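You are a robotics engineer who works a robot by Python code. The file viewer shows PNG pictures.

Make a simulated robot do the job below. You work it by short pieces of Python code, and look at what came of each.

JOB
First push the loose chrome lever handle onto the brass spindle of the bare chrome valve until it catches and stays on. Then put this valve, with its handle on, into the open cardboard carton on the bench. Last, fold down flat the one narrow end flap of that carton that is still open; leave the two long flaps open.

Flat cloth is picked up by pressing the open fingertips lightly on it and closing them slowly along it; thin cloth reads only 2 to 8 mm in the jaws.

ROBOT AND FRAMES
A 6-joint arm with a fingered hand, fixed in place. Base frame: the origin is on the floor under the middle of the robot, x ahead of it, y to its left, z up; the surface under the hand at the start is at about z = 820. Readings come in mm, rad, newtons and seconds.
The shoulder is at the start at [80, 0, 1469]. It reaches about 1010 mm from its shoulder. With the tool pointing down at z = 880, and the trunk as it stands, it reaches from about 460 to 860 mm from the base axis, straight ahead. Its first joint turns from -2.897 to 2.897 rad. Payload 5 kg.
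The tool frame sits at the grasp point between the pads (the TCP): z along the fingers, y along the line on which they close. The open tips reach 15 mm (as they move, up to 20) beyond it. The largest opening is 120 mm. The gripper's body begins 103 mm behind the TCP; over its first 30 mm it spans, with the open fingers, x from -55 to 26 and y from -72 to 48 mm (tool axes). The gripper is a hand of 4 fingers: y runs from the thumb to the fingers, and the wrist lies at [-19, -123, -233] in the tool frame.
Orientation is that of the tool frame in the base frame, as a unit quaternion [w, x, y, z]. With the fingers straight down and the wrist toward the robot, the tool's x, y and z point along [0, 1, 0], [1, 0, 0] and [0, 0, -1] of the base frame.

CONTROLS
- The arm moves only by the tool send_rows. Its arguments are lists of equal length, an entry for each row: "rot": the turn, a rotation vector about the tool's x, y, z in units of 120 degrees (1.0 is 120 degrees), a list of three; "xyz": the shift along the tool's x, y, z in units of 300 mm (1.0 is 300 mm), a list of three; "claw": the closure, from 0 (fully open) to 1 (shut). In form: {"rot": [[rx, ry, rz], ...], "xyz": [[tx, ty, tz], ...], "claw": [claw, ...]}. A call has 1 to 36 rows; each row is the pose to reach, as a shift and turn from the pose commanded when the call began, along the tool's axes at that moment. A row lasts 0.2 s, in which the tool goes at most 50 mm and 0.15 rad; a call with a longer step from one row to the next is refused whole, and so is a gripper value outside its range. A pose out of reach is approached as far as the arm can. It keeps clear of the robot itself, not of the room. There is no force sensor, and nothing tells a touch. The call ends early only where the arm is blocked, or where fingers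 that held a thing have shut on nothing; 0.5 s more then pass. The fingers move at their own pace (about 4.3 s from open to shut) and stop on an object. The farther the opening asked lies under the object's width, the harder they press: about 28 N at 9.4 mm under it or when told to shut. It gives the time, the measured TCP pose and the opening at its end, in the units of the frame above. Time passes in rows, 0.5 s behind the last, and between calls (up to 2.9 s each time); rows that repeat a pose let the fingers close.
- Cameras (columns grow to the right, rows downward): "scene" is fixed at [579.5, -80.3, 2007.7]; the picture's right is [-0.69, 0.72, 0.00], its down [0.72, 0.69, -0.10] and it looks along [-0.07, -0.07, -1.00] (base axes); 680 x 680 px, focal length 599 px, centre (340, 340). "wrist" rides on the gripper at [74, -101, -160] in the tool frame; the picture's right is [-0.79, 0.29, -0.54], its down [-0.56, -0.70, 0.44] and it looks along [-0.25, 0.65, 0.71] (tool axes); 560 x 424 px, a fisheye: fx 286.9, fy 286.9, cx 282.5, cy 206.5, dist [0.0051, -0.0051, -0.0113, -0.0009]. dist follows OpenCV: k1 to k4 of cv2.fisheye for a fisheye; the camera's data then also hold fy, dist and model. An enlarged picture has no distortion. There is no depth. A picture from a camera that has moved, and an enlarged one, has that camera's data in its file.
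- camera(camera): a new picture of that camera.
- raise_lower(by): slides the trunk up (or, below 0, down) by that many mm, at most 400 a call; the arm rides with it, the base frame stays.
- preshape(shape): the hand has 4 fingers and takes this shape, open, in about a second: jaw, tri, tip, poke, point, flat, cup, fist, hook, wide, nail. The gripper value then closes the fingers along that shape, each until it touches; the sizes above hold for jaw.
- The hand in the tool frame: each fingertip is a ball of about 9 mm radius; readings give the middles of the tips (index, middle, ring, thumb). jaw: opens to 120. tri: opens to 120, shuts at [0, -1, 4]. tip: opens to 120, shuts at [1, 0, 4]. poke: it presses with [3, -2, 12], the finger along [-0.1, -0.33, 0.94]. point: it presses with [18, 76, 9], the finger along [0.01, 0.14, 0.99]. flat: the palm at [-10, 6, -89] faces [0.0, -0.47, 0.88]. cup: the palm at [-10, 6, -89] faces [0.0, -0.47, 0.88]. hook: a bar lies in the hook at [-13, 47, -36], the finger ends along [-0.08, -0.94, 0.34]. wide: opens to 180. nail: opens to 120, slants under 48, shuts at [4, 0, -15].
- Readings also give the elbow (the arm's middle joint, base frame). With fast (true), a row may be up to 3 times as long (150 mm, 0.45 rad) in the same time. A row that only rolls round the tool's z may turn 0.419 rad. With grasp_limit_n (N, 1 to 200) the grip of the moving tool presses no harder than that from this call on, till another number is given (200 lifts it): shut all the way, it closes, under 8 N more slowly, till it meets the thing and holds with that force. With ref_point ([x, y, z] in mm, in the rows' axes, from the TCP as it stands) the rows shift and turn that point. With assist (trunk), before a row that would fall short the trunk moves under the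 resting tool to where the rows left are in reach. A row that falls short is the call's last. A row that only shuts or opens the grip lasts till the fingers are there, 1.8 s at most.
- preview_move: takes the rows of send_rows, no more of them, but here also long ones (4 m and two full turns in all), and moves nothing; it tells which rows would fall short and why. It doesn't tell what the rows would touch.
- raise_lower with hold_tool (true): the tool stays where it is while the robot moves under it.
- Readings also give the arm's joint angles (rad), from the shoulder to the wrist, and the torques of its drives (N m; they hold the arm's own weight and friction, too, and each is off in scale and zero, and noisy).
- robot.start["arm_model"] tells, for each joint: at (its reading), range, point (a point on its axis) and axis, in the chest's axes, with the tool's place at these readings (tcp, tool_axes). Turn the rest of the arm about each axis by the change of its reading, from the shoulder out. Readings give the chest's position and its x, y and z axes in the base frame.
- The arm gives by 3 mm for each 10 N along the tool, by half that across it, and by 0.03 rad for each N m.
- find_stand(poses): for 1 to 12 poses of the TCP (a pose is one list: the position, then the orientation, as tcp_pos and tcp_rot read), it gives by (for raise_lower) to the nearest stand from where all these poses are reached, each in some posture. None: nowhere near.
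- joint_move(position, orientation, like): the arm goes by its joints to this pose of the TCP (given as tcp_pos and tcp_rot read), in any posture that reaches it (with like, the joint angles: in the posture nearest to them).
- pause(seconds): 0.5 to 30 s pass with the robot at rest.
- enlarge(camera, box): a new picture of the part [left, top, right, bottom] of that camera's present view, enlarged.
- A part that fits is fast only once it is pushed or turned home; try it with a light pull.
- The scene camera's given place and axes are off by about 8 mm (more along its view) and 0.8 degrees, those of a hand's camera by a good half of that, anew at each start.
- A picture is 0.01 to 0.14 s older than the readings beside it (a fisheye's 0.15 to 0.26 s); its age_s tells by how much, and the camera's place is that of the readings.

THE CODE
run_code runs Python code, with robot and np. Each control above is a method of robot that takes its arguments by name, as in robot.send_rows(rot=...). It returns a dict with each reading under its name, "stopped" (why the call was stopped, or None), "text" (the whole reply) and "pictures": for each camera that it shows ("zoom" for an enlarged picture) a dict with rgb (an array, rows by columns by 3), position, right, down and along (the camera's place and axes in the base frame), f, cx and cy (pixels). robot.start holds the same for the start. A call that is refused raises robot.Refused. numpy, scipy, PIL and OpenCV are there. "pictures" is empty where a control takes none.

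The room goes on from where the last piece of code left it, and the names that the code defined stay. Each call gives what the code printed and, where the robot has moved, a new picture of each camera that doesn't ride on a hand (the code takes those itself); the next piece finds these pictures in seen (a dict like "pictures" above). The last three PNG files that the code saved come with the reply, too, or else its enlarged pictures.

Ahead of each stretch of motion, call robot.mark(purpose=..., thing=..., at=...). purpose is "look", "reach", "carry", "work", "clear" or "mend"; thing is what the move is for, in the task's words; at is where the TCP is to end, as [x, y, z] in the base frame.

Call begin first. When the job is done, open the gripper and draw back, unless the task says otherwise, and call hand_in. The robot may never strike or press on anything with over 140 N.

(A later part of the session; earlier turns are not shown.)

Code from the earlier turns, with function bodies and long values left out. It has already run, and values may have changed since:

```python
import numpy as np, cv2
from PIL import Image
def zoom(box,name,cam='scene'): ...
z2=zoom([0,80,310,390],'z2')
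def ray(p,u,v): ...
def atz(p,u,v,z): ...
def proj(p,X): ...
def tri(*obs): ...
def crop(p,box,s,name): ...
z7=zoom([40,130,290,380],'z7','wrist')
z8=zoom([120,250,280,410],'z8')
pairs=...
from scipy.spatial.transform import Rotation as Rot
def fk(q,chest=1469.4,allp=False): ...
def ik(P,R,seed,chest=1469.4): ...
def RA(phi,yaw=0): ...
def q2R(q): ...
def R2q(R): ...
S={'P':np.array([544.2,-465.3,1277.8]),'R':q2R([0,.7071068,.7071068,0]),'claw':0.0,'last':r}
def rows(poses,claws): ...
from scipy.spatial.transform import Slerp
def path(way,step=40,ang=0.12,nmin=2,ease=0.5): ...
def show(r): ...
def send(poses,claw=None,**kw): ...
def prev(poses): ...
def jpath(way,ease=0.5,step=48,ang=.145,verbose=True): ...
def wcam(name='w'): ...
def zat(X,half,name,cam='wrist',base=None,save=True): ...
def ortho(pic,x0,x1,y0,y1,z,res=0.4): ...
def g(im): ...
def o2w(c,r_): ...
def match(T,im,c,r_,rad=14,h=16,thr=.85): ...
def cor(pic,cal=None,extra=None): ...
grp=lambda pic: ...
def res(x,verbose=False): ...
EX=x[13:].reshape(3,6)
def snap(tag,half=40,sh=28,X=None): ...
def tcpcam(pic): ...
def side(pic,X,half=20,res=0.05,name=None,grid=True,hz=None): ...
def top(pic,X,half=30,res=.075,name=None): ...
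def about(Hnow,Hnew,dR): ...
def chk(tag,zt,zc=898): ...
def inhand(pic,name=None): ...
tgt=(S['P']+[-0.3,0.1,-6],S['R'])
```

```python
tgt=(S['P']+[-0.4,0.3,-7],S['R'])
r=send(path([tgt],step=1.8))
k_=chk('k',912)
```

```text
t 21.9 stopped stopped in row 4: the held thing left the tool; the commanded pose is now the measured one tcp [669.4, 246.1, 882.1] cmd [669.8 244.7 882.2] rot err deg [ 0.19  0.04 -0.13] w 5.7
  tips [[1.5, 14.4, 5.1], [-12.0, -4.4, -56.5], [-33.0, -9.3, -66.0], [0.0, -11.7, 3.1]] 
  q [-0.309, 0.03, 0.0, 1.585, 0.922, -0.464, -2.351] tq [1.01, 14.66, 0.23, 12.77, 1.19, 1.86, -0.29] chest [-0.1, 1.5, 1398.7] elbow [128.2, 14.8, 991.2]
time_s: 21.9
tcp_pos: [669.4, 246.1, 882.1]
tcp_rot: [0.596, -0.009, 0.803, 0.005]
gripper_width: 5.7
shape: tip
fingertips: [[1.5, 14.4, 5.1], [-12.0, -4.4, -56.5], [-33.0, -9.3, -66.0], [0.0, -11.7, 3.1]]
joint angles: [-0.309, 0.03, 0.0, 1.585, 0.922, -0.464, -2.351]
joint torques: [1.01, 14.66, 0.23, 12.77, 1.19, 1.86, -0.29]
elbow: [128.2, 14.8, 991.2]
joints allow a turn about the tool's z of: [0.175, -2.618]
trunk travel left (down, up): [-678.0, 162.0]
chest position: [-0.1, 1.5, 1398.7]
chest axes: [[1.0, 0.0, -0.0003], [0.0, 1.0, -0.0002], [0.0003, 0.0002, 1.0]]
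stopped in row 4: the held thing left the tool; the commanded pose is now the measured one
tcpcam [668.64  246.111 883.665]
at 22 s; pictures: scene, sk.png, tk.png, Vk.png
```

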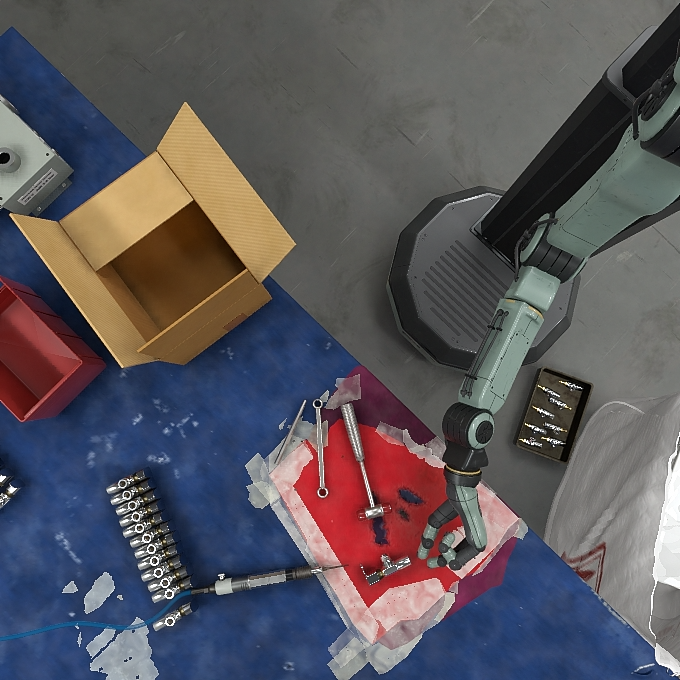

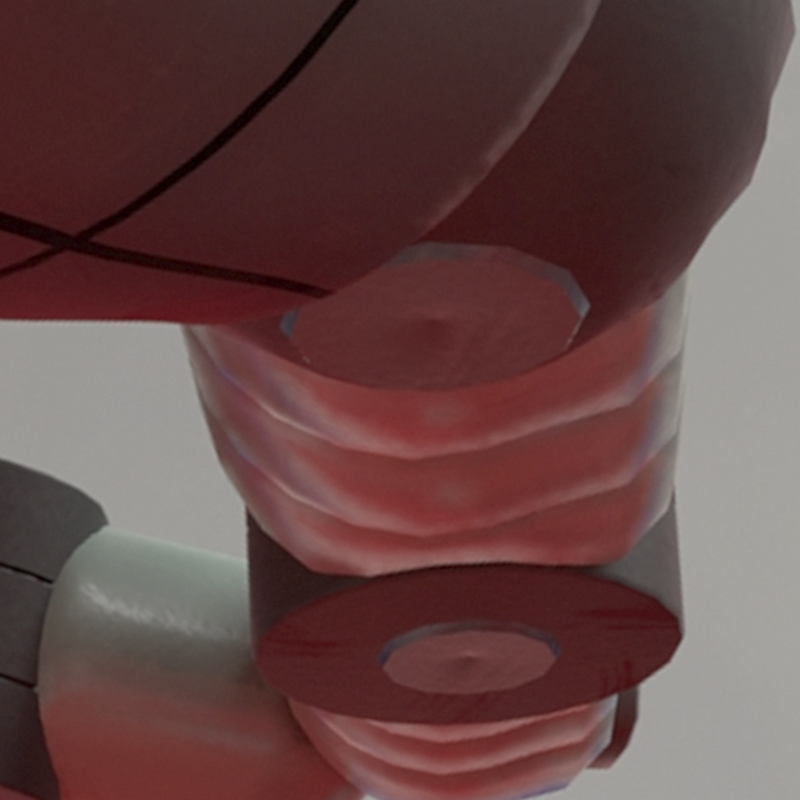

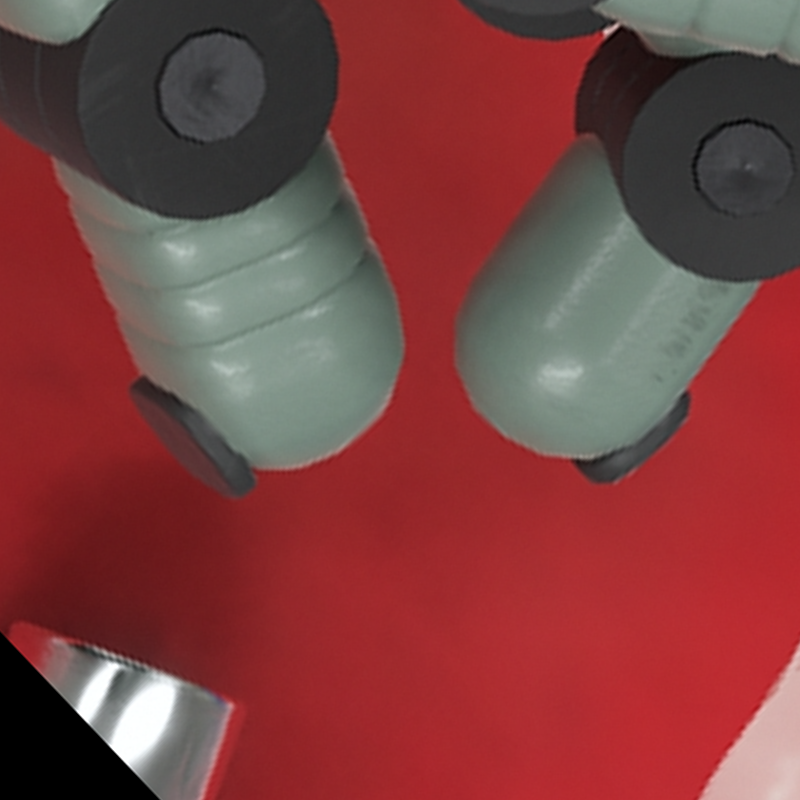

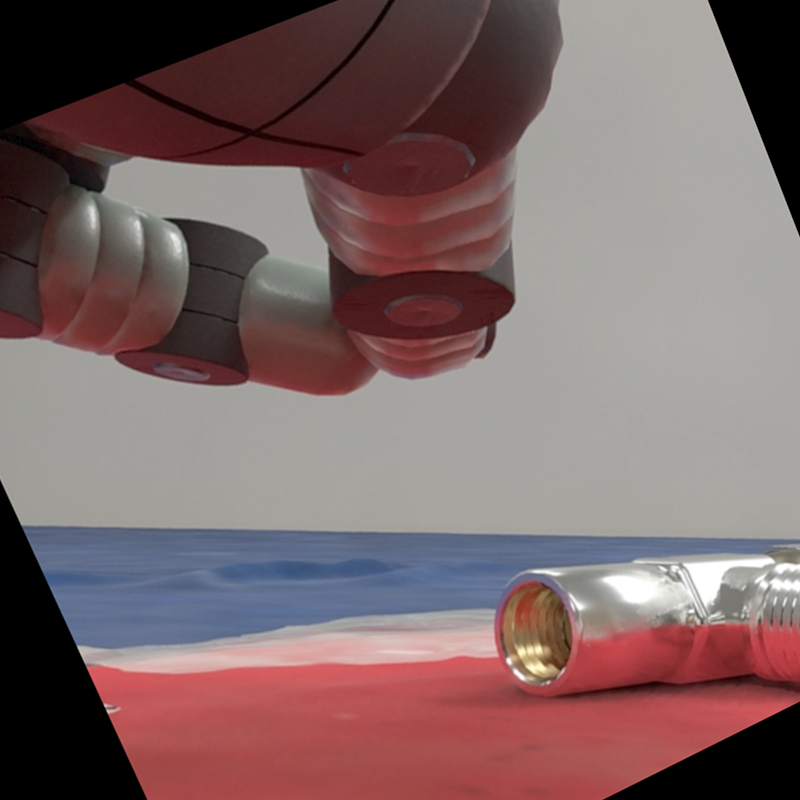

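```python
sc=robot.camera(camera='scene')['pictures']['scene']; sc['cam']='scene'
X=atz(cor(sc),386,570,836); print(X)
l_w,l_s,wl=snap('l',half=55,sh=36,X=X-[0,5,0])
top(l_s,X,half=60,res=.12,name='tl'); sl=side(l_w,X,half=45,res=.08,hz=25,name='sl')
Image.fromarray(wl['rgb']).resize((1120,848),Image.BICUBIC).save('w.png')
```

```text
[746.363 218.718 836.   ]
at 22 s; pictures: tl.png, sl.png, w.png
```

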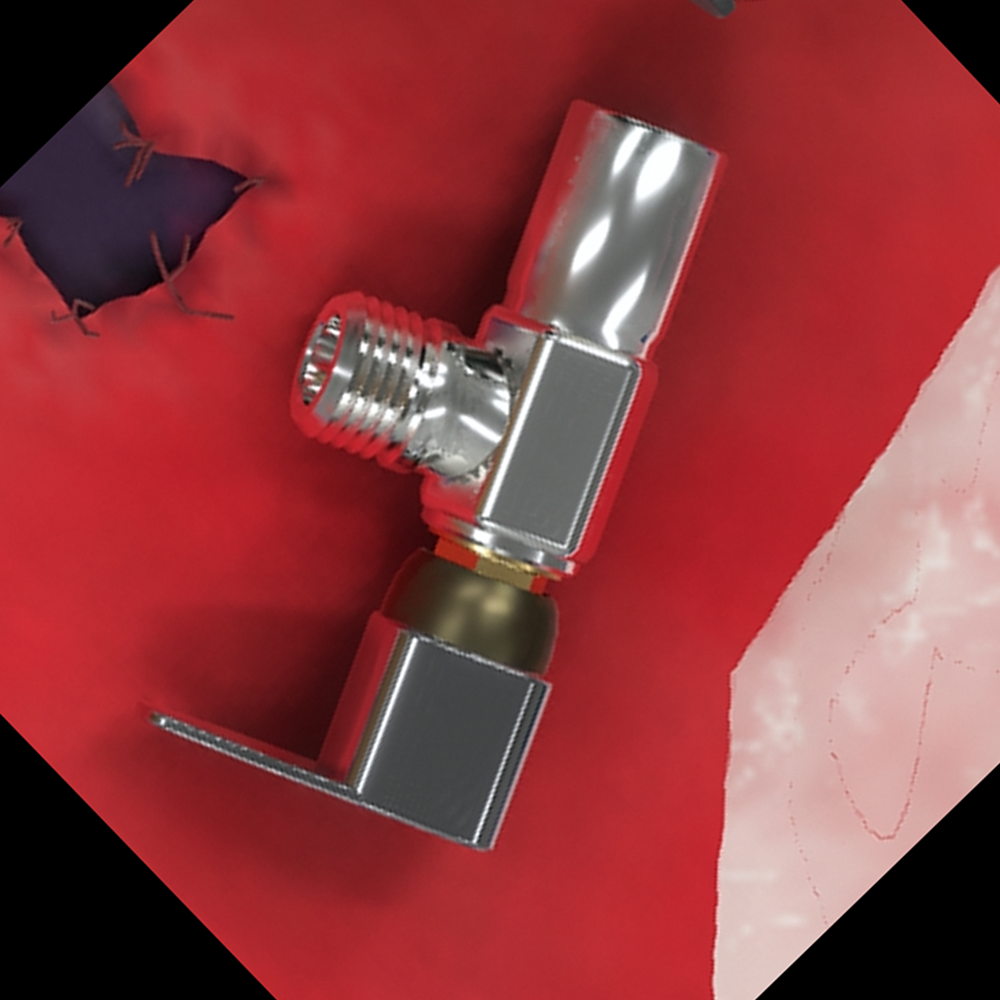

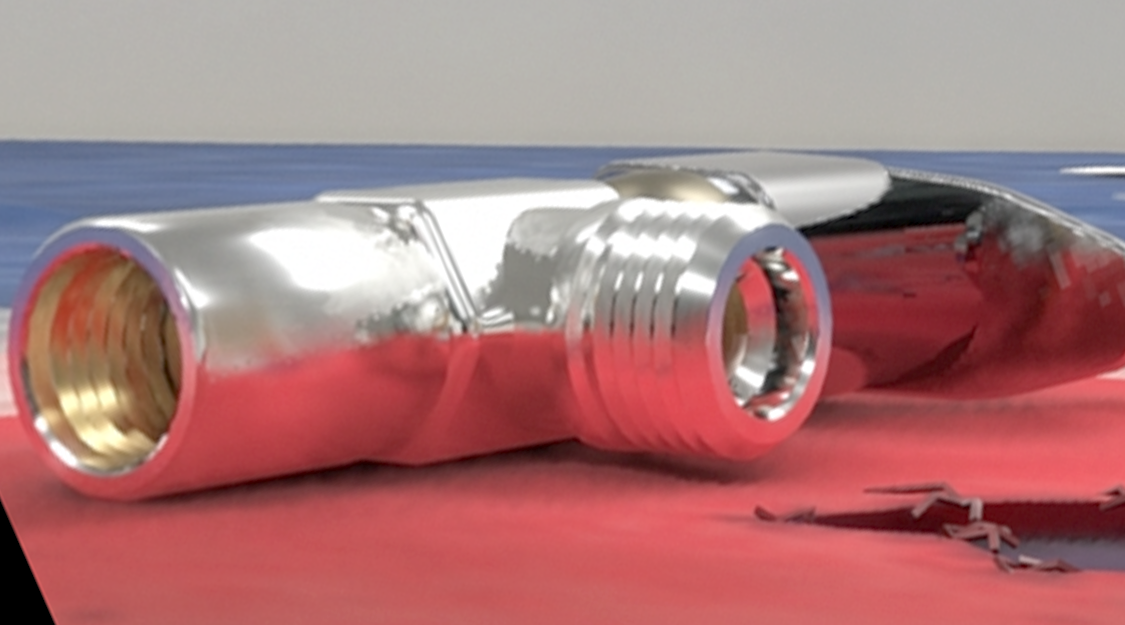

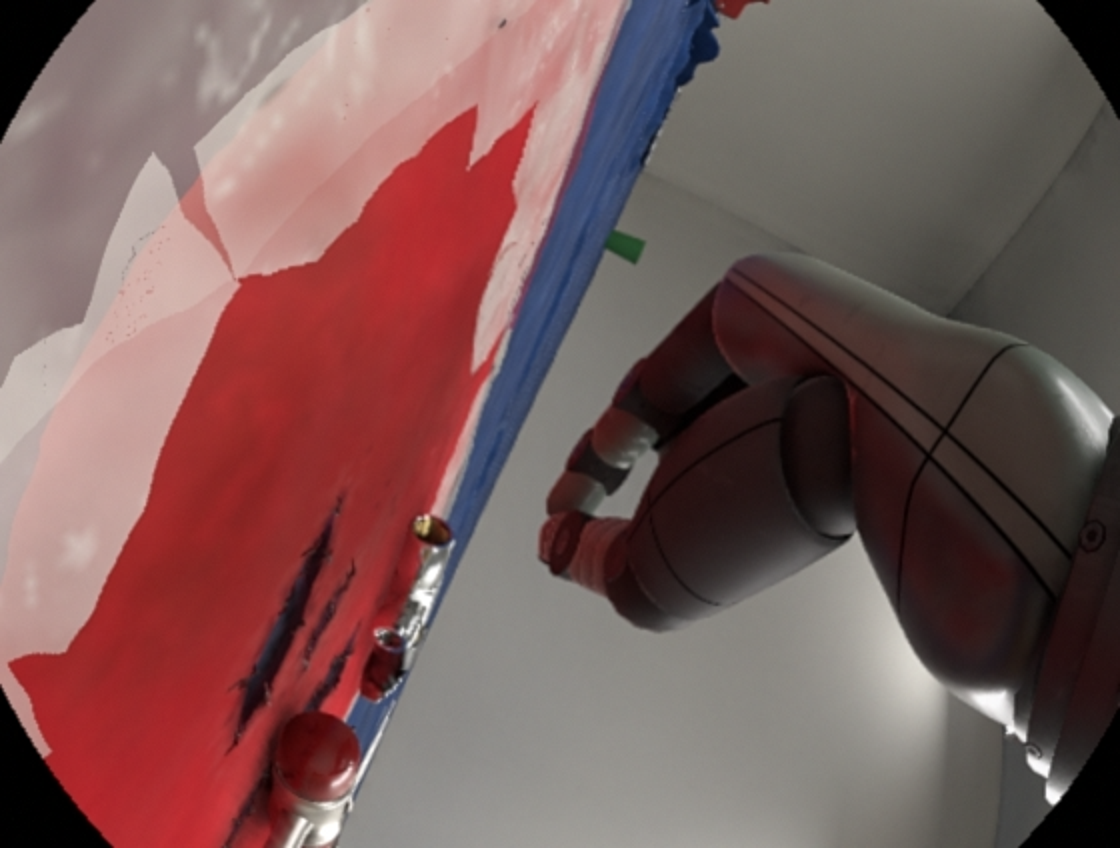

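```python
def along_view(pic,C,u,half=(50,30),res=.08,name=None):
    u=np.array(u,float);u/=np.linalg.norm(u); c=cor(pic); d=np.array(C)-c['position']; v=np.cross(d,u); v/=np.linalg.norm(v)
    a=np.arange(-half[0],half[0],res); b=np.arange(-half[1],half[1],res); U,V=np.meshgrid(a,b)
    uv=proj(c,np.array(C)+U.reshape(-1,1)*u+V.reshape(-1,1)*v).astype(np.float32)-.5
    im=cv2.remap(pic['rgb'],uv[:,0].reshape(U.shape),uv[:,1].reshape(U.shape),cv2.INTER_CUBIC)
    if name: Image.fromarray(im).save(name+'.png')
    return im
uV=np.array([np.cos(np.radians(-19.3)),np.sin(np.radians(-19.3)),0]); CV=np.array([742.8,222.3,835.5])
along_view(l_s,CV,uV,name='av'); along_view(l_s,CV+12*uV,uV,half=(15,15),res=.04,name='av2')
S['P']=np.array([669.0,246.1,883.0]); S['R']=q2R(S['last']['tcp_rot'])
def RD(yaw,tx=0,ty=0): return Rot.from_euler('z',yaw,degrees=True).as_matrix()@q2R([0,.7071068,.7071068,0])@Rot.from_euler('XY',[tx,ty],degrees=True).as_matrix()
Rs_=RD(-19.3); sl_=Slerp([0,1],Rot.from_matrix([S['R'],Rs_]))
ps=path([([700,238,925],sl_(.45).as_matrix()),([738,224,895],sl_(.93).as_matrix()),([742.8,222.3,862],Rs_)],step=25,ang=.13); prev(ps)
q=np.array(S['last']['joint angles'])
for P,R in ps[::2]+ps[-1:]:
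    q,e=ik(P,R,q,1400); print(P.round(),q.round(2),round(e,3),'cam',(P+R@[74,-101,-160]).round(),'thumb',(P+R@[0,-65,3]).round(),'idx',(P+R@[0,62,5]).round())
```

```text
23 every row is in reach
fingertips at the last pose, as now bent (base frame): [[756.0, 219.0, 857.0], [734.0, 212.0, 918.0], [723.0, 194.0, 928.0], [731.0, 226.0, 858.0]]
[670. 246. 887.] [-0.32  0.03  0.    1.59  0.85 -0.44 -2.24] 0.0 cam [494. 148. 863.] thumb [672. 181. 884.] idx [676. 308. 887.]
[674. 245. 895.] [-0.35  0.03  0.    1.62  0.64 -0.4  -1.94] 0.0 cam [489. 164. 874.] thumb [670. 180. 888.] idx [685. 306. 898.]
[678. 244. 904.] [-0.39  0.05  0.    1.65  0.3  -0.38 -1.49] 0.0 cam [484. 185. 888.] thumb [667. 181. 893.] idx [696. 303. 911.]
[684. 242. 914.] [-0.44  0.08  0.    1.67 -0.1  -0.44 -0.94] 0.0 cam [483. 214. 909.] thumb [663. 183. 898.] idx [711. 297. 926.]
[692. 240. 922.] [-0.48  0.13  0.    1.68 -0.4  -0.59 -0.48] 0.0 cam [490. 248. 936.] thumb [659. 189. 901.] idx [730. 287. 938.]
[702. 237. 925.] [-0.51  0.2   0.    1.65 -0.54 -0.78 -0.14] 0.0 cam [508. 283. 964.] thumb [656. 198. 901.] idx [750. 273. 942.]
[712. 234. 922.] [-0.52  0.29  0.    1.58 -0.59 -0.96  0.12] 0.0 cam [537. 310. 992.] thumb [657. 208. 899.] idx [768. 256. 938.]
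[722. 230. 916.] [-0.5   0.38  0.    1.5  -0.58 -1.11  0.33] 0.0 cam [ 573.  326. 1015.] thumb [661. 219. 896.] idx [783. 238. 927.]
[730. 227. 907.] [-0.48  0.45  0.    1.41 -0.54 -1.21  0.49] 0.0 cam [ 608.  332. 1031.] thumb [667. 229. 892.] idx [792. 224. 914.]
[736. 225. 898.] [-0.46  0.51  0.    1.33 -0.5  -1.27  0.62] 0.0 cam [ 637.  332. 1039.] thumb [673. 236. 888.] idx [797. 213. 900.]
[740. 223. 885.] [-0.44  0.54  0.    1.26 -0.47 -1.29  0.71] 0.0 cam [ 657.  329. 1037.] thumb [678. 240. 879.] idx [800. 207. 883.]
[743. 222. 862.] [-0.42  0.57  0.    1.17 -0.45 -1.27  0.79] 0.0 cam [ 672.  326. 1022.] thumb [681. 244. 859.] idx [801. 202. 857.]
[743. 222. 862.] [-0.42  0.57  0.    1.17 -0.45 -1.27  0.79] 0.0 cam [ 672.  326. 1022.] thumb [681. 244. 859.] idx [801. 202. 857.]
at 22 s; pictures: scene, av.png, av2.png
```

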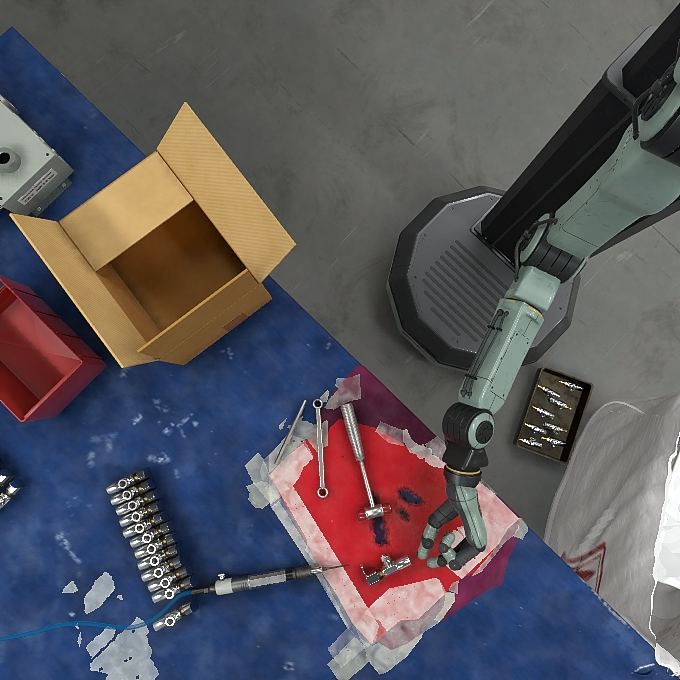

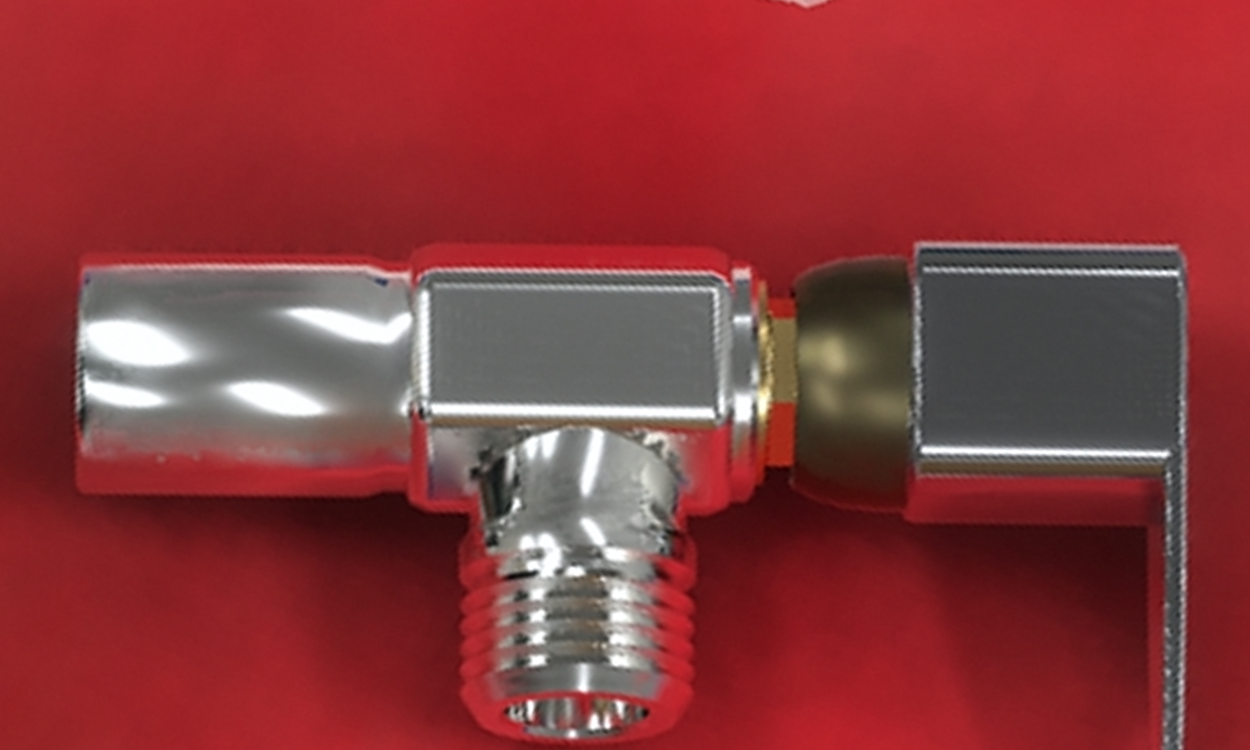

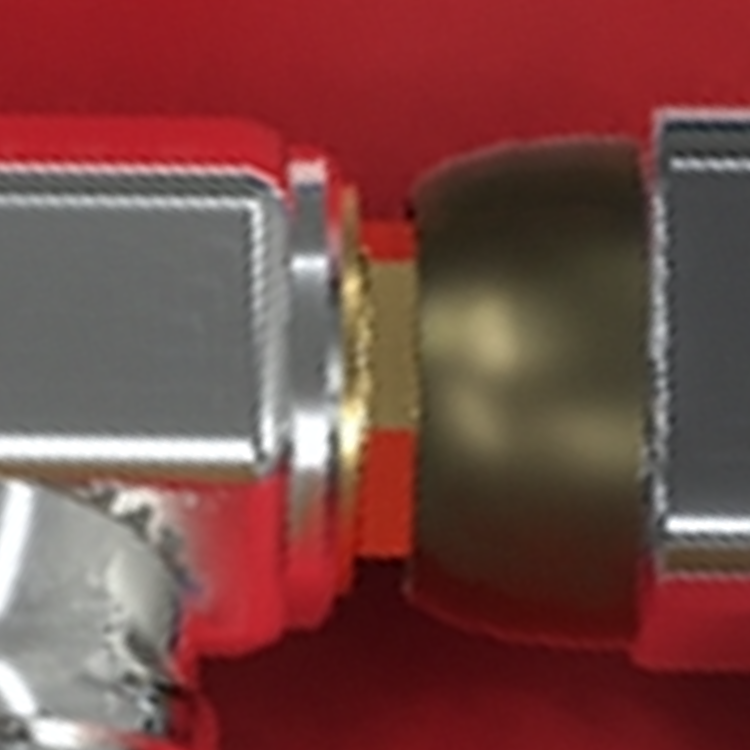

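```python
Rs_=RD(-19.9); sl_=Slerp([0,1],Rot.from_matrix([S['R'],Rs_])); uV=Rs_[:,1].copy()
ps=path([([700,238,925],sl_(.45).as_matrix()),([739,223.5,892],sl_(.93).as_matrix()),([744.5,221.3,858],Rs_)],step=25,ang=.13)
robot.mark(purpose='mend',thing='valve with handle, which fell over during the press',at=[744.5,221.3,841])
r=send(ps,np.maximum(0.08,1-np.arange(1,len(ps)+1)/16))
m_w,m_s,wm=snap('m',half=100,sh=45,X=CV+[0,0,8])
along_view(m_w,CV,uV,half=(75,45),res=.15,name='mv'); print(tcpcam(m_w))
```

```text
t 27.0 stopped None tcp [743.0, 221.2, 858.0] cmd [744.5 221.3 858. ] rot err deg [-0.04  0.25  0.11] w 109.7
  tips [[0.1, 64.0, 4.0], [-12.4, -3.8, -55.1], [-33.0, -9.3, -66.0], [0.2, -64.6, 3.5]] 
  q [-0.424, 0.571, 0.0, 1.154, -0.454, -1.264, 0.805] tq [1.23, 25.38, 0.47, 12.24, -0.5, 1.75, -0.38] chest [-0.1, 1.4, 1398.8] elbow [308.7, 103.9, 1076.4]
[743.21  220.895 858.461]
at 27 s; pictures: scene, m_w.png, m_s.png, mv.png
```

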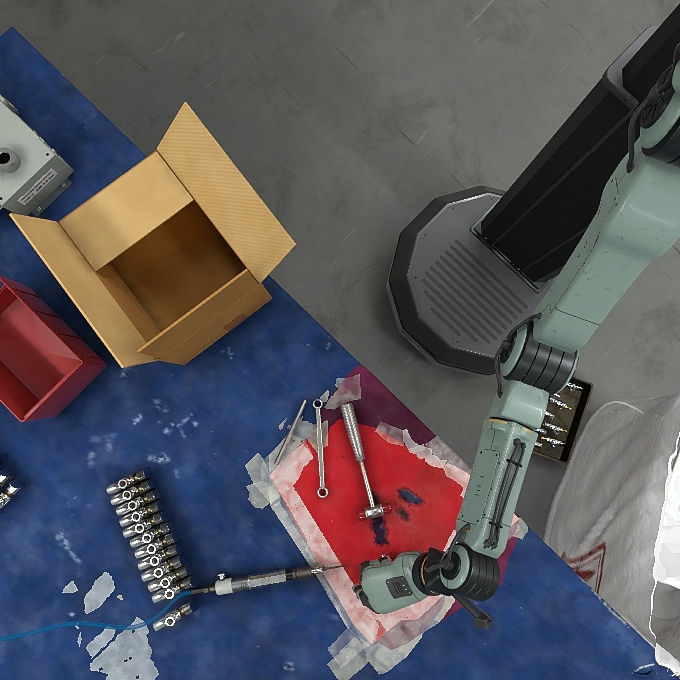

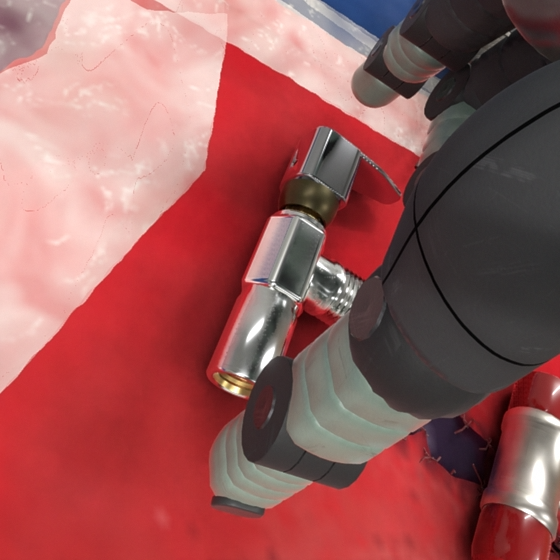

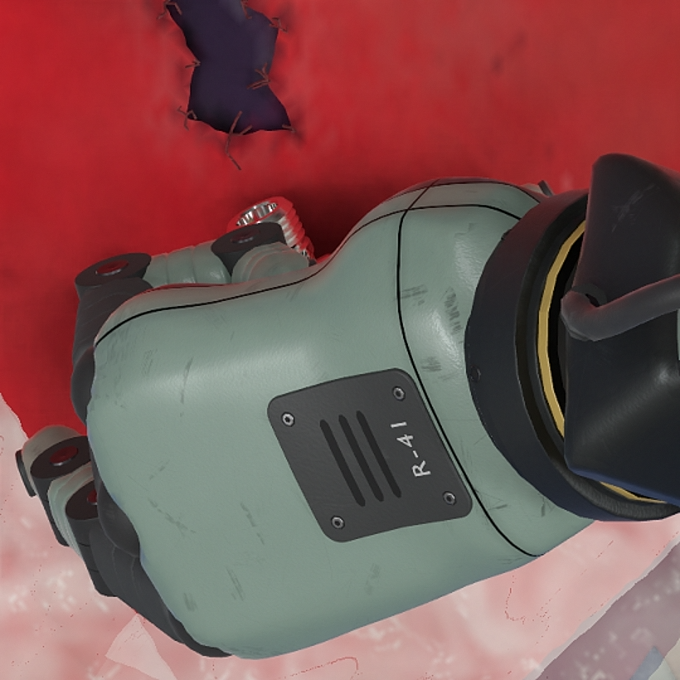

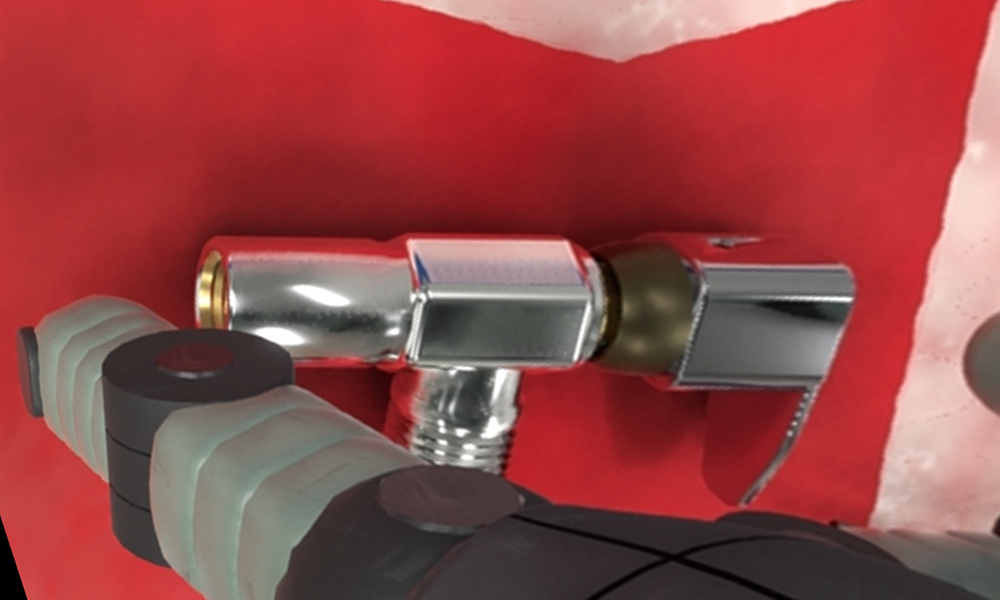

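```python
m_g=zat(CV+12*uV,36,'mg',base=wm,save=False); g0=along_view(m_g,CV+12*uV,uV,half=(20,15),res=.05)
Pg=S['P']+0.8*Rs_[:,0]+[0,0,-18]
robot.mark(purpose='work',thing='chrome lever handle, pressed home on the spindle',at=Pg.round(1).tolist())
ps=path([(Pg,Rs_)],step=6); n=len(ps)
r=send(ps+[ps[-1]]*4,list(np.linspace(.09,.15,n))+[1,1,1,1])
n_w,n_s,wn=snap('n',half=100,sh=45,X=CV+[0,0,8])
along_view(n_w,CV,uV,half=(75,45),res=.15,name='nv'); print(tcpcam(n_w))
n_g=zat(CV+12*uV,36,'ng',base=wn,save=False); g1=along_view(n_g,CV+12*uV,uV,half=(20,15),res=.05)
Image.fromarray(np.vstack([g0,g1])).save('gg.png')
```

```text
t 33.7 stopped None tcp [745.2, 222.5, 839.8] cmd [744.8 222.1 840. ] rot err deg [-0.16  0.03  0.2 ] w 85.2
  tips [[-0.2, 47.7, 5.0], [-11.6, -3.2, -70.3], [-34.5, -5.4, -77.5], [-0.3, -53.0, 4.2]] 
  q [-0.426, 0.574, 0.0, 1.096, -0.466, -1.211, 0.833] tq [1.07, 24.34, 0.44, 11.01, -0.2, 1.32, -0.33] chest [-0.5, 1.4, 1398.8] elbow [309.7, 104.5, 1076.6]
[743.211 220.97  840.955]
at 39 s; pictures: scene, n_s.png, nv.png, gg.png
```

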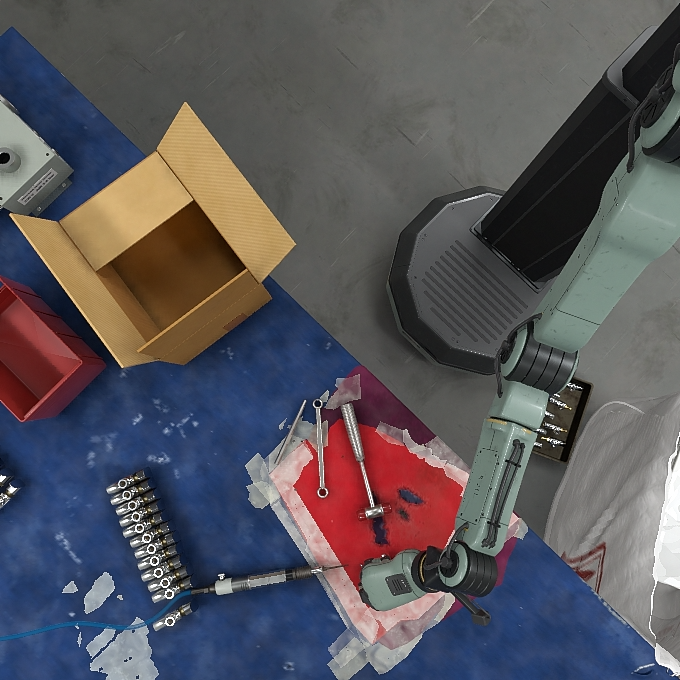

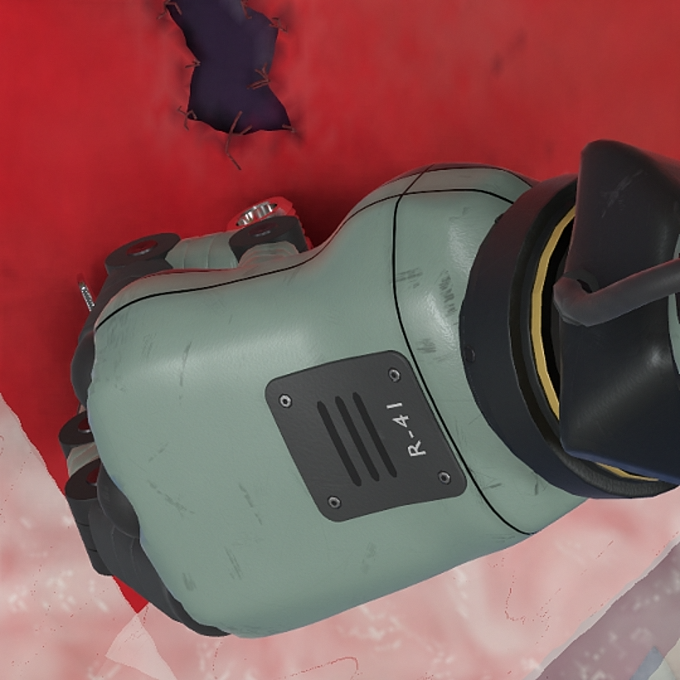

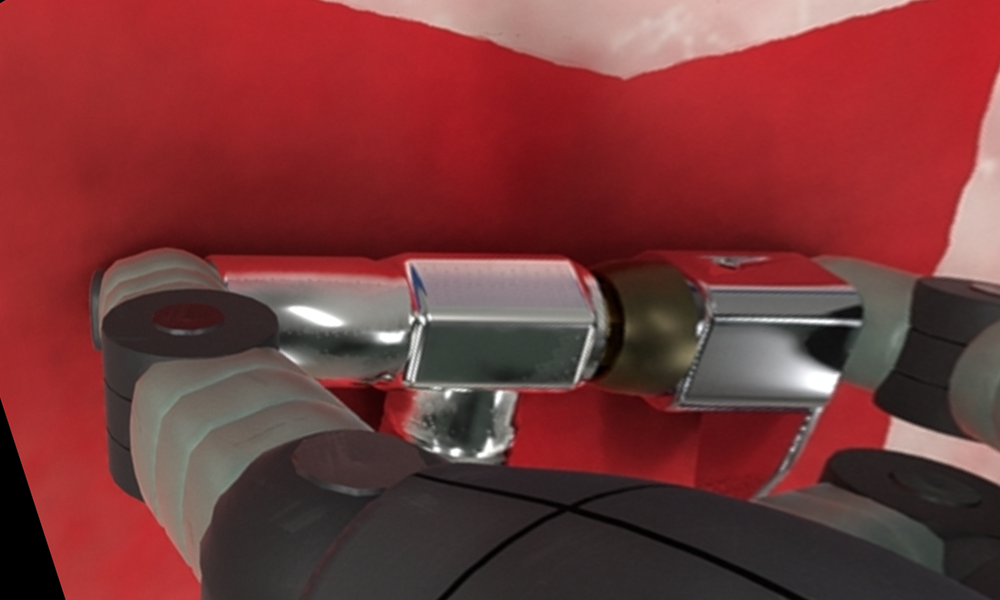

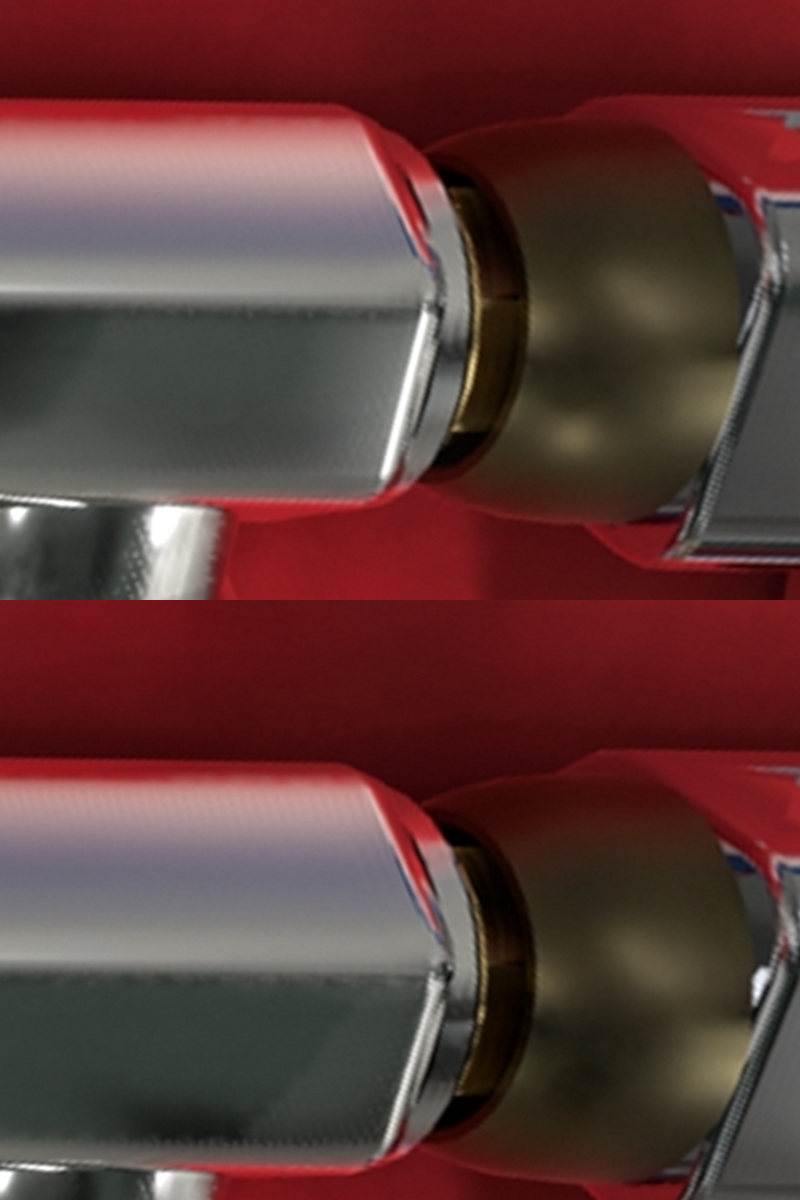

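```python
CP={}
for k,v in pairs.items():
    X,e=tri((cor(v[0][0]),*v[0][1:]),(cor(v[1][0],extra=EX[0]),*v[1][1:])); CP[k]=X; print(k,X.round(1),e)
c8=cor(z8);c2=cor(z2)
print('bottom',atz(c8,647,207,825),atz(c8,274,489,825),'hinge far',atz(c8,168,464,CP['hinge near'][2]),'far -y',atz(c2,130,311,992),'farlong -y',atz(c2,23,293,1097))
print('inner floor corner',atz(cor(z7),380,175,828))
```

```text
hinge near [ 530.8 -307.8  992.2] [0.6, 0.6]
flap top near [ 531.2 -312.  1104.8] [0.2, 0.2]
flap top far [ 737.  -342.6 1100.1] [0.6, 0.6]
farlong top +y [ 770.3 -342.9 1097.6] [0.1, 0.1]
nearlong tip +y [ 445.9 -294.3 1067.2] [0.3, 0.3]
nearlong tip -y [ 401.4 -594.1 1063.5] [0.3, 0.3]
closed near [ 504.8 -496.   990.1] [0.0, 0.0]
closed far [ 707.9 -524.4  996.9] [0.4, 0.4]
corner -y near [ 487.3 -604.1  994.6] [0.3, 0.3]
ring1 [727.2  31.6 829.2] [0.6, 0.6]
ring2 [611.7 -94.  827.2] [0.2, 0.2]
bottom [ 525.751 -306.383  825.   ] [ 741.227 -337.584  825.   ] hinge far [ 739.892 -338.589  992.189] far -y [ 694.121 -635.     992.   ] farlong -y [ 725.53  -641.715 1097.   ]
inner floor corner [ 740.641 -346.442  828.   ]
at 39 s; pictures: none, as the robot has not moved
```

```python
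O_=np.array([529.5,-307.5,0]);ea=np.array([.9893,-.146,0]);eb=np.array([.146,.9893,0]);ez=np.array([0,0,1.])
def cw(a,b,z): return O_+a*ea+b*eb+z*ez
def panels(theta=88):
    t=np.radians(theta)
    return {'nearwall':(cw(0,0,825),-299*eb,167*ez),'farwall':(cw(213,0,825),-299*eb,167*ez),'endwall':(cw(0,0,825),213*ea,167*ez),
    'closed':(cw(2,-190,993),209*ea,-109*eb),'nearflap':(cw(0,0,992),-299*eb,-84*ea+74*ez),'farflap':(cw(213,0,992),-299*eb,30*ea+106*ez),
    'endflap':(cw(2,-1.5,992),209*ea,111*(-np.cos(t)*eb+np.sin(t)*ez))}
def dpan(X,pn):
    o,u,v=pn;d=X-o;s=np.clip(d@u/(u@u),0,1);t=np.clip(d@v/(v@v),0,1);return np.linalg.norm(d-s[:,None]*u-t[:,None]*v,axis=1)-2
def handspheres(op):
    h=op/2+9
    L=[(0,h,4,10),(2,h+11,-13,14),(5,h*.5+35,-40,15),(0,-h,3,12),(0,-h*.6-26,-23,16),(0,-h*.3-42,-55,22),(0,-45,-90,26),
       (5,35,-88,24),(-38,35,-88,24),(-36,30,-45,20),(-36,5,-37,18),(0,-10,-120,30),(-32,-10,-120,30),(-15,-45,-130,45),(-19,-72,-165,46),(-19,-100,-203,42),
       (74,-101,-160,26),(50,-92,-168,16),(30,-86,-172,16),(-19,-123,-233,58)]
    return np.array(L,float)
def clear(P,R,q,ch,op=40,extra=None,pan=None,detail=False,skip=0):
    H=handspheres(op)[skip:]
    if extra is not None: H=np.vstack([H,extra])
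    X=P+H[:,:3]@R.T; rad=H[:,3]; a=fk(q,ch,True)[2]
    F=np.array([a[4]+(a[5]-a[4])*t for t in np.linspace(-.3,.85,8)]+[a[3]]); X=np.vstack([X,F]); rad=np.r_[rad,[50]*8,68]
    out={k:(dpan(X,v)-rad) for k,v in (pan or panels()).items()}
    if detail: return {k:(round(float(v.min())),int(v.argmin())+skip) for k,v in out.items()}
    return min(v.min() for v in out.values())
from scipy.optimize import minimize
def best(ch,op,extra,txmax,yaw0,zt=843,ty=0):
    qs=[np.array([.6,.8,0,.5,0,-1.2,0])]
    def f(x,det=False):
        P=cw(x[0],x[1],zt);R=RD(x[2],x[3],ty);q,e=ik(P,R,qs[0],ch);qs[0]=q
        if det: return P.round(),q.round(2),round(e,3),clear(P,R,q,ch,op,extra,detail=True)
        return -clear(P,R,q,ch,op,extra)+2000*e+100*max(0,.4-q[3])
    s=minimize(f,[110,-120,yaw0,txmax*.8],method='Nelder-Mead',bounds=[(0,213),(-190,0),(-200,200),(-txmax,txmax)],options=dict(maxfev=160,initial_simplex=np.array([110,-120,yaw0,txmax*.8])+np.vstack([np.zeros(4),np.diag([15,15,15,-5])])))
    print(ch,s.x.round(),round(-s.fun),f(s.x,True))
print(RD(0,20)@[-19,-123,-233])
cross=np.array([(65,0,4,13),(35,-22,4,12),(-12,-28,4,8)],float)
for ch in (1400,1460):
    for yaw0 in (-40,0,60): best(ch,40,cross,25,yaw0)
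print('lengthwise')
for yaw0 in (-40,0): best(1460,100,None,10,yaw0,848)
```

```text
[-35.891 -19.    261.017]
1400 [  88. -114.   21.   25.] 20 (array([ 600., -433.,  843.]), array([ 0.73,  0.98,  0.  ,  0.4 ,  0.2 , -1.29, -1.14]), np.float64(0.0), {'nearwall': (21, 16), 'farwall': (21, 8), 'endwall': (43, 20), 'closed': (20, 14), 'nearflap': (21, 16), 'farflap': (50, 12), 'endflap': (20, 27)})
1400 [ 110. -120.    0.   20.] 9 (array([ 621., -442.,  843.]), array([ 0.74,  1.15,  0.  ,  0.03,  0.24, -0.98, -0.86]), np.float64(0.006), {'nearwall': (41, 16), 'farwall': (9, 8), 'endwall': (36, 16), 'closed': (10, 14), 'nearflap': (41, 16), 'farflap': (43, 12), 'endflap': (22, 16)})
1400 [  95. -103.   26.   22.] 17 (array([ 609., -423.,  843.]), array([ 0.72,  0.95,  0.  ,  0.47,  0.25, -1.32, -1.22]), np.float64(0.0), {'nearwall': (17, 16), 'farwall': (17, 8), 'endwall': (35, 20), 'closed': (27, 14), 'nearflap': (17, 16), 'farflap': (46, 12), 'endflap': (17, 27)})
1460 [  89. -111.    3.   18.] 16 (array([ 601., -430.,  843.]), array([ 0.76,  0.89,  0.  ,  0.4 ,  0.27, -1.07, -0.91]), np.float64(0.0), {'nearwall': (16, 16), 'farwall': (32, 8), 'endwall': (30, 16), 'closed': (16, 14), 'nearflap': (16, 16), 'farflap': (65, 12), 'endflap': (16, 16)})
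1460 [  93. -110.    3.   17.] 16 (array([ 605., -430.,  843.]), array([ 0.76,  0.89,  0.  ,  0.4 ,  0.29, -1.06, -0.92]), np.float64(0.0), {'nearwall': (16, 16), 'farwall': (29, 8), 'endwall': (30, 16), 'closed': (16, 14), 'nearflap': (16, 16), 'farflap': (63, 12), 'endflap': (16, 16)})
1460 [ 77. -75.  32.  20.] -1 (array([ 595., -393.,  843.]), array([ 0.71,  1.06,  0.  ,  0.03,  0.32, -1.03, -1.42]), np.float64(0.007), {'nearwall': (8, 16), 'farwall': (37, 8), 'endwall': (4, 7), 'closed': (51, 14), 'nearflap': (-1, 16), 'farflap': (64, 12), 'endflap': (13, 16)})
lengthwise
1460 [ 109. -128.  -13.   10.] 3 (array([ 619., -450.,  848.]), array([ 0.78,  1.05,  0.  ,  0.03,  0.39, -0.73, -0.81]), np.float64(0.035), {'nearwall': (24, 14), 'farwall': (16, 2), 'endwall': (30, 16), 'closed': (3, 13), 'nearflap': (24, 14), 'farflap': (57, 7), 'endflap': (18, 16)})
1460 [ 110. -120.    0.    8.] 5 (array([ 621., -442.,  848.]), array([ 0.8 ,  1.04,  0.  ,  0.03,  0.52, -0.79, -1.11]), np.float64(0.018), {'nearwall': (8, 16), 'farwall': (17, 1), 'endwall': (37, 16), 'closed': (5, 14), 'nearflap': (8, 16), 'farflap': (54, 8), 'endflap': (28, 16)})
at 39 s; pictures: none, as the robot has not moved
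```

```python
Rg=RA(-5,-19.9); Ph=CV+31.0*uV; Ph[2]=848
q,e=ik(Ph-[0,0,8],Rg,np.array(S['last']['joint angles']),1399); print(Ph,q,e)
sl_=Slerp([0,1],Rot.from_matrix([S['R'],Rg])); P0=S['P'].copy()
ps=path([(P0+[0,0,22],sl_(.03).as_matrix()),((P0+Ph)/2+[0,0,30],sl_(.5).as_matrix()),(Ph+[0,0,16],sl_(.96).as_matrix()),(Ph+[1,0,0],Rg)],step=20,ang=.13,ease=.3)
ps=[(P0,S['R'])]+ps
pr=robot.preview_move(**rows(ps+[(Ph+[1,0,-9],Rg)],[1]*(len(ps)+1))); print(len(ps),pr['text'])
if 'every row is in reach' in pr['text']:
    robot.mark(purpose='reach',thing='handle on the valve',at=(Ph-[0,0,8]).round(1).tolist())
    n=len(ps); cl=np.interp(np.arange(n),[0,3,n-3,n-1],[.12,.12,.64,.66])
    r=send(ps,cl)
    o_w,o_s,wo=snap('o',half=60,sh=45,X=Ph-[0,0,8]-10*uV); print(tcpcam(o_w))
    along_view(o_w,CV+20*uV,uV,half=(45,45),res=.1,name='ov')
```

```text
[771.949 211.748 848.   ] [-0.147  0.813  0.     0.654  0.582 -1.129 -1.268] 4.959312511033802e-09
17 every row is in reach
fingertips at the last pose, as now bent (base frame): [[789.0, 255.0, 834.0], [776.0, 207.0, 910.0], [796.0, 197.0, 920.0], [754.0, 161.0, 835.0]]
t 45.8 stopped None tcp [772.7, 211.5, 848.2] cmd [772.9 211.7 848. ] rot err deg [-0.07 -0.11 -0.16] w 71.0
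  tips [[0.8, 51.8, 5.5], [-12.2, -3.9, -55.7], [-33.4, -7.7, -64.8], [0.1, -34.6, 3.5]] 
  q [-0.148, 0.801, 0.0, 0.702, 0.567, -1.155, -1.246] tq [1.34, 29.3, 0.62, 11.76, 1.58, 1.27, -0.34] chest [-0.3, 1.4, 1398.8] elbow [397.6, 47.5, 1146.4]
[770.865 212.168 848.598]
at 47 s; pictures: scene, o_w.png, o_s.png, ov.png
```

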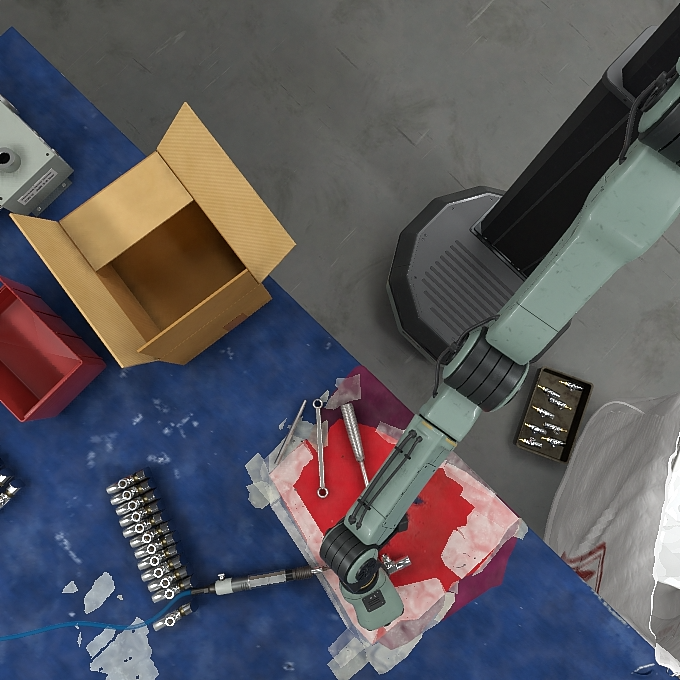

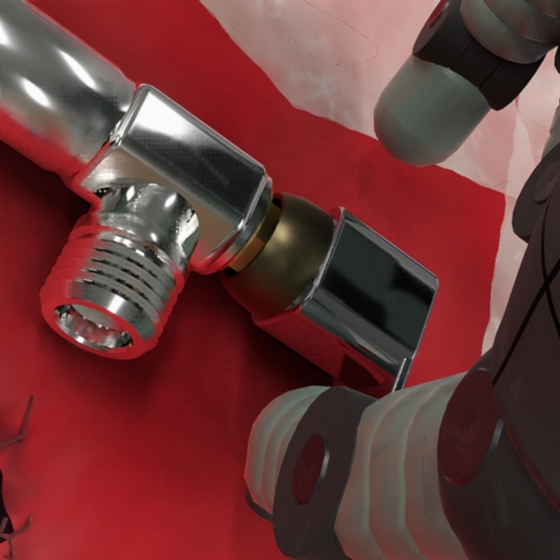

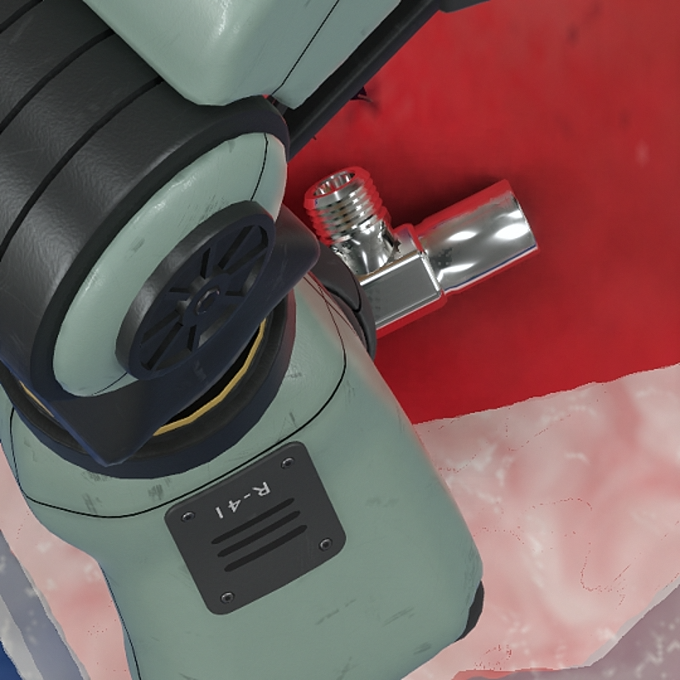

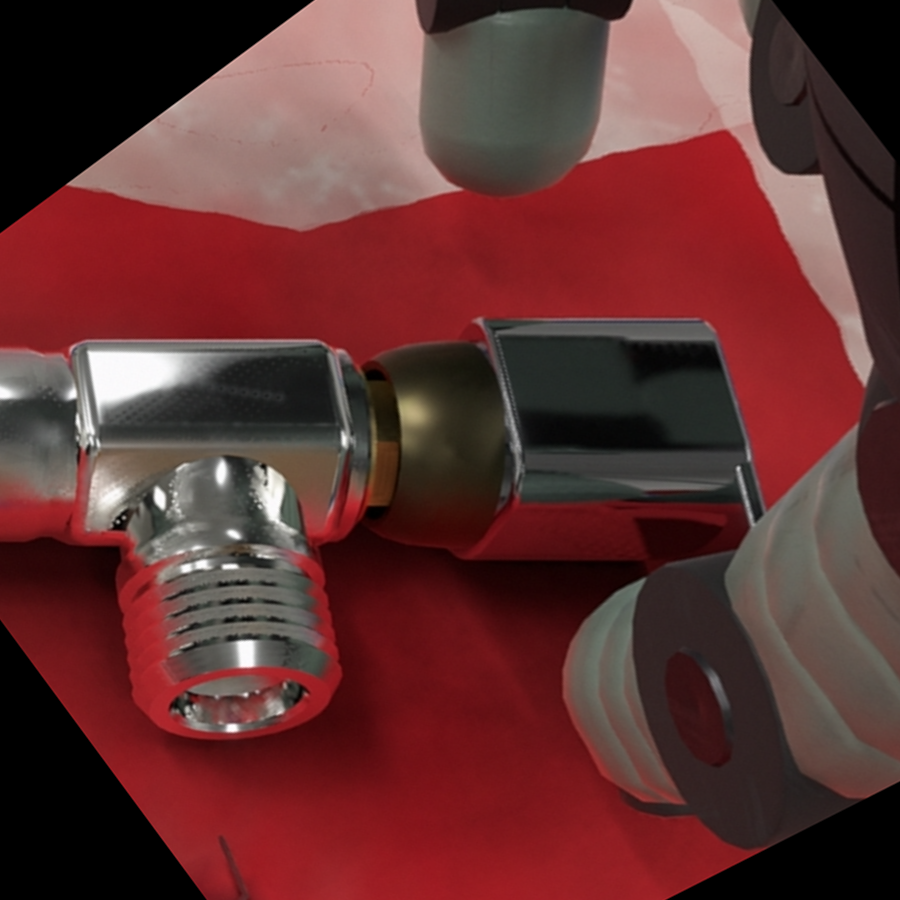

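```python
Pg=S['P']+[0.2,0,-8.8]
ps=path([(Pg,Rg)],step=3)
r=send(ps+[ps[-1]],list(np.linspace(.69,.75,len(ps)))+[1])
p_w,p_s,wp=snap('p',half=60,sh=45,X=Ph-[0,0,8]-10*uV); print(tcpcam(p_w))
along_view(p_w,CV+20*uV,uV,half=(45,45),res=.1,name='pv')
```

```text
t 48.5 stopped None tcp [772.2, 212.8, 841.6] cmd [773.1 211.7 839.2] rot err deg [-0.08 -0.22 -0.27] w 20.3
  tips [[7.5, 17.7, 3.9], [-11.3, -5.4, -63.9], [-32.9, -8.2, -71.8], [-3.9, -14.5, 1.9]] 
  q [-0.148, 0.808, 0.0, 0.667, 0.578, -1.129, -1.262] tq [1.28, 26.3, 0.63, 10.55, 1.17, 1.19, -0.41] chest [-0.6, 1.3, 1398.8] elbow [399.0, 49.7, 1146.2]
[772.493 210.899 840.614]
at 49 s; pictures: scene, p_w.png, p_s.png, pv.png
```

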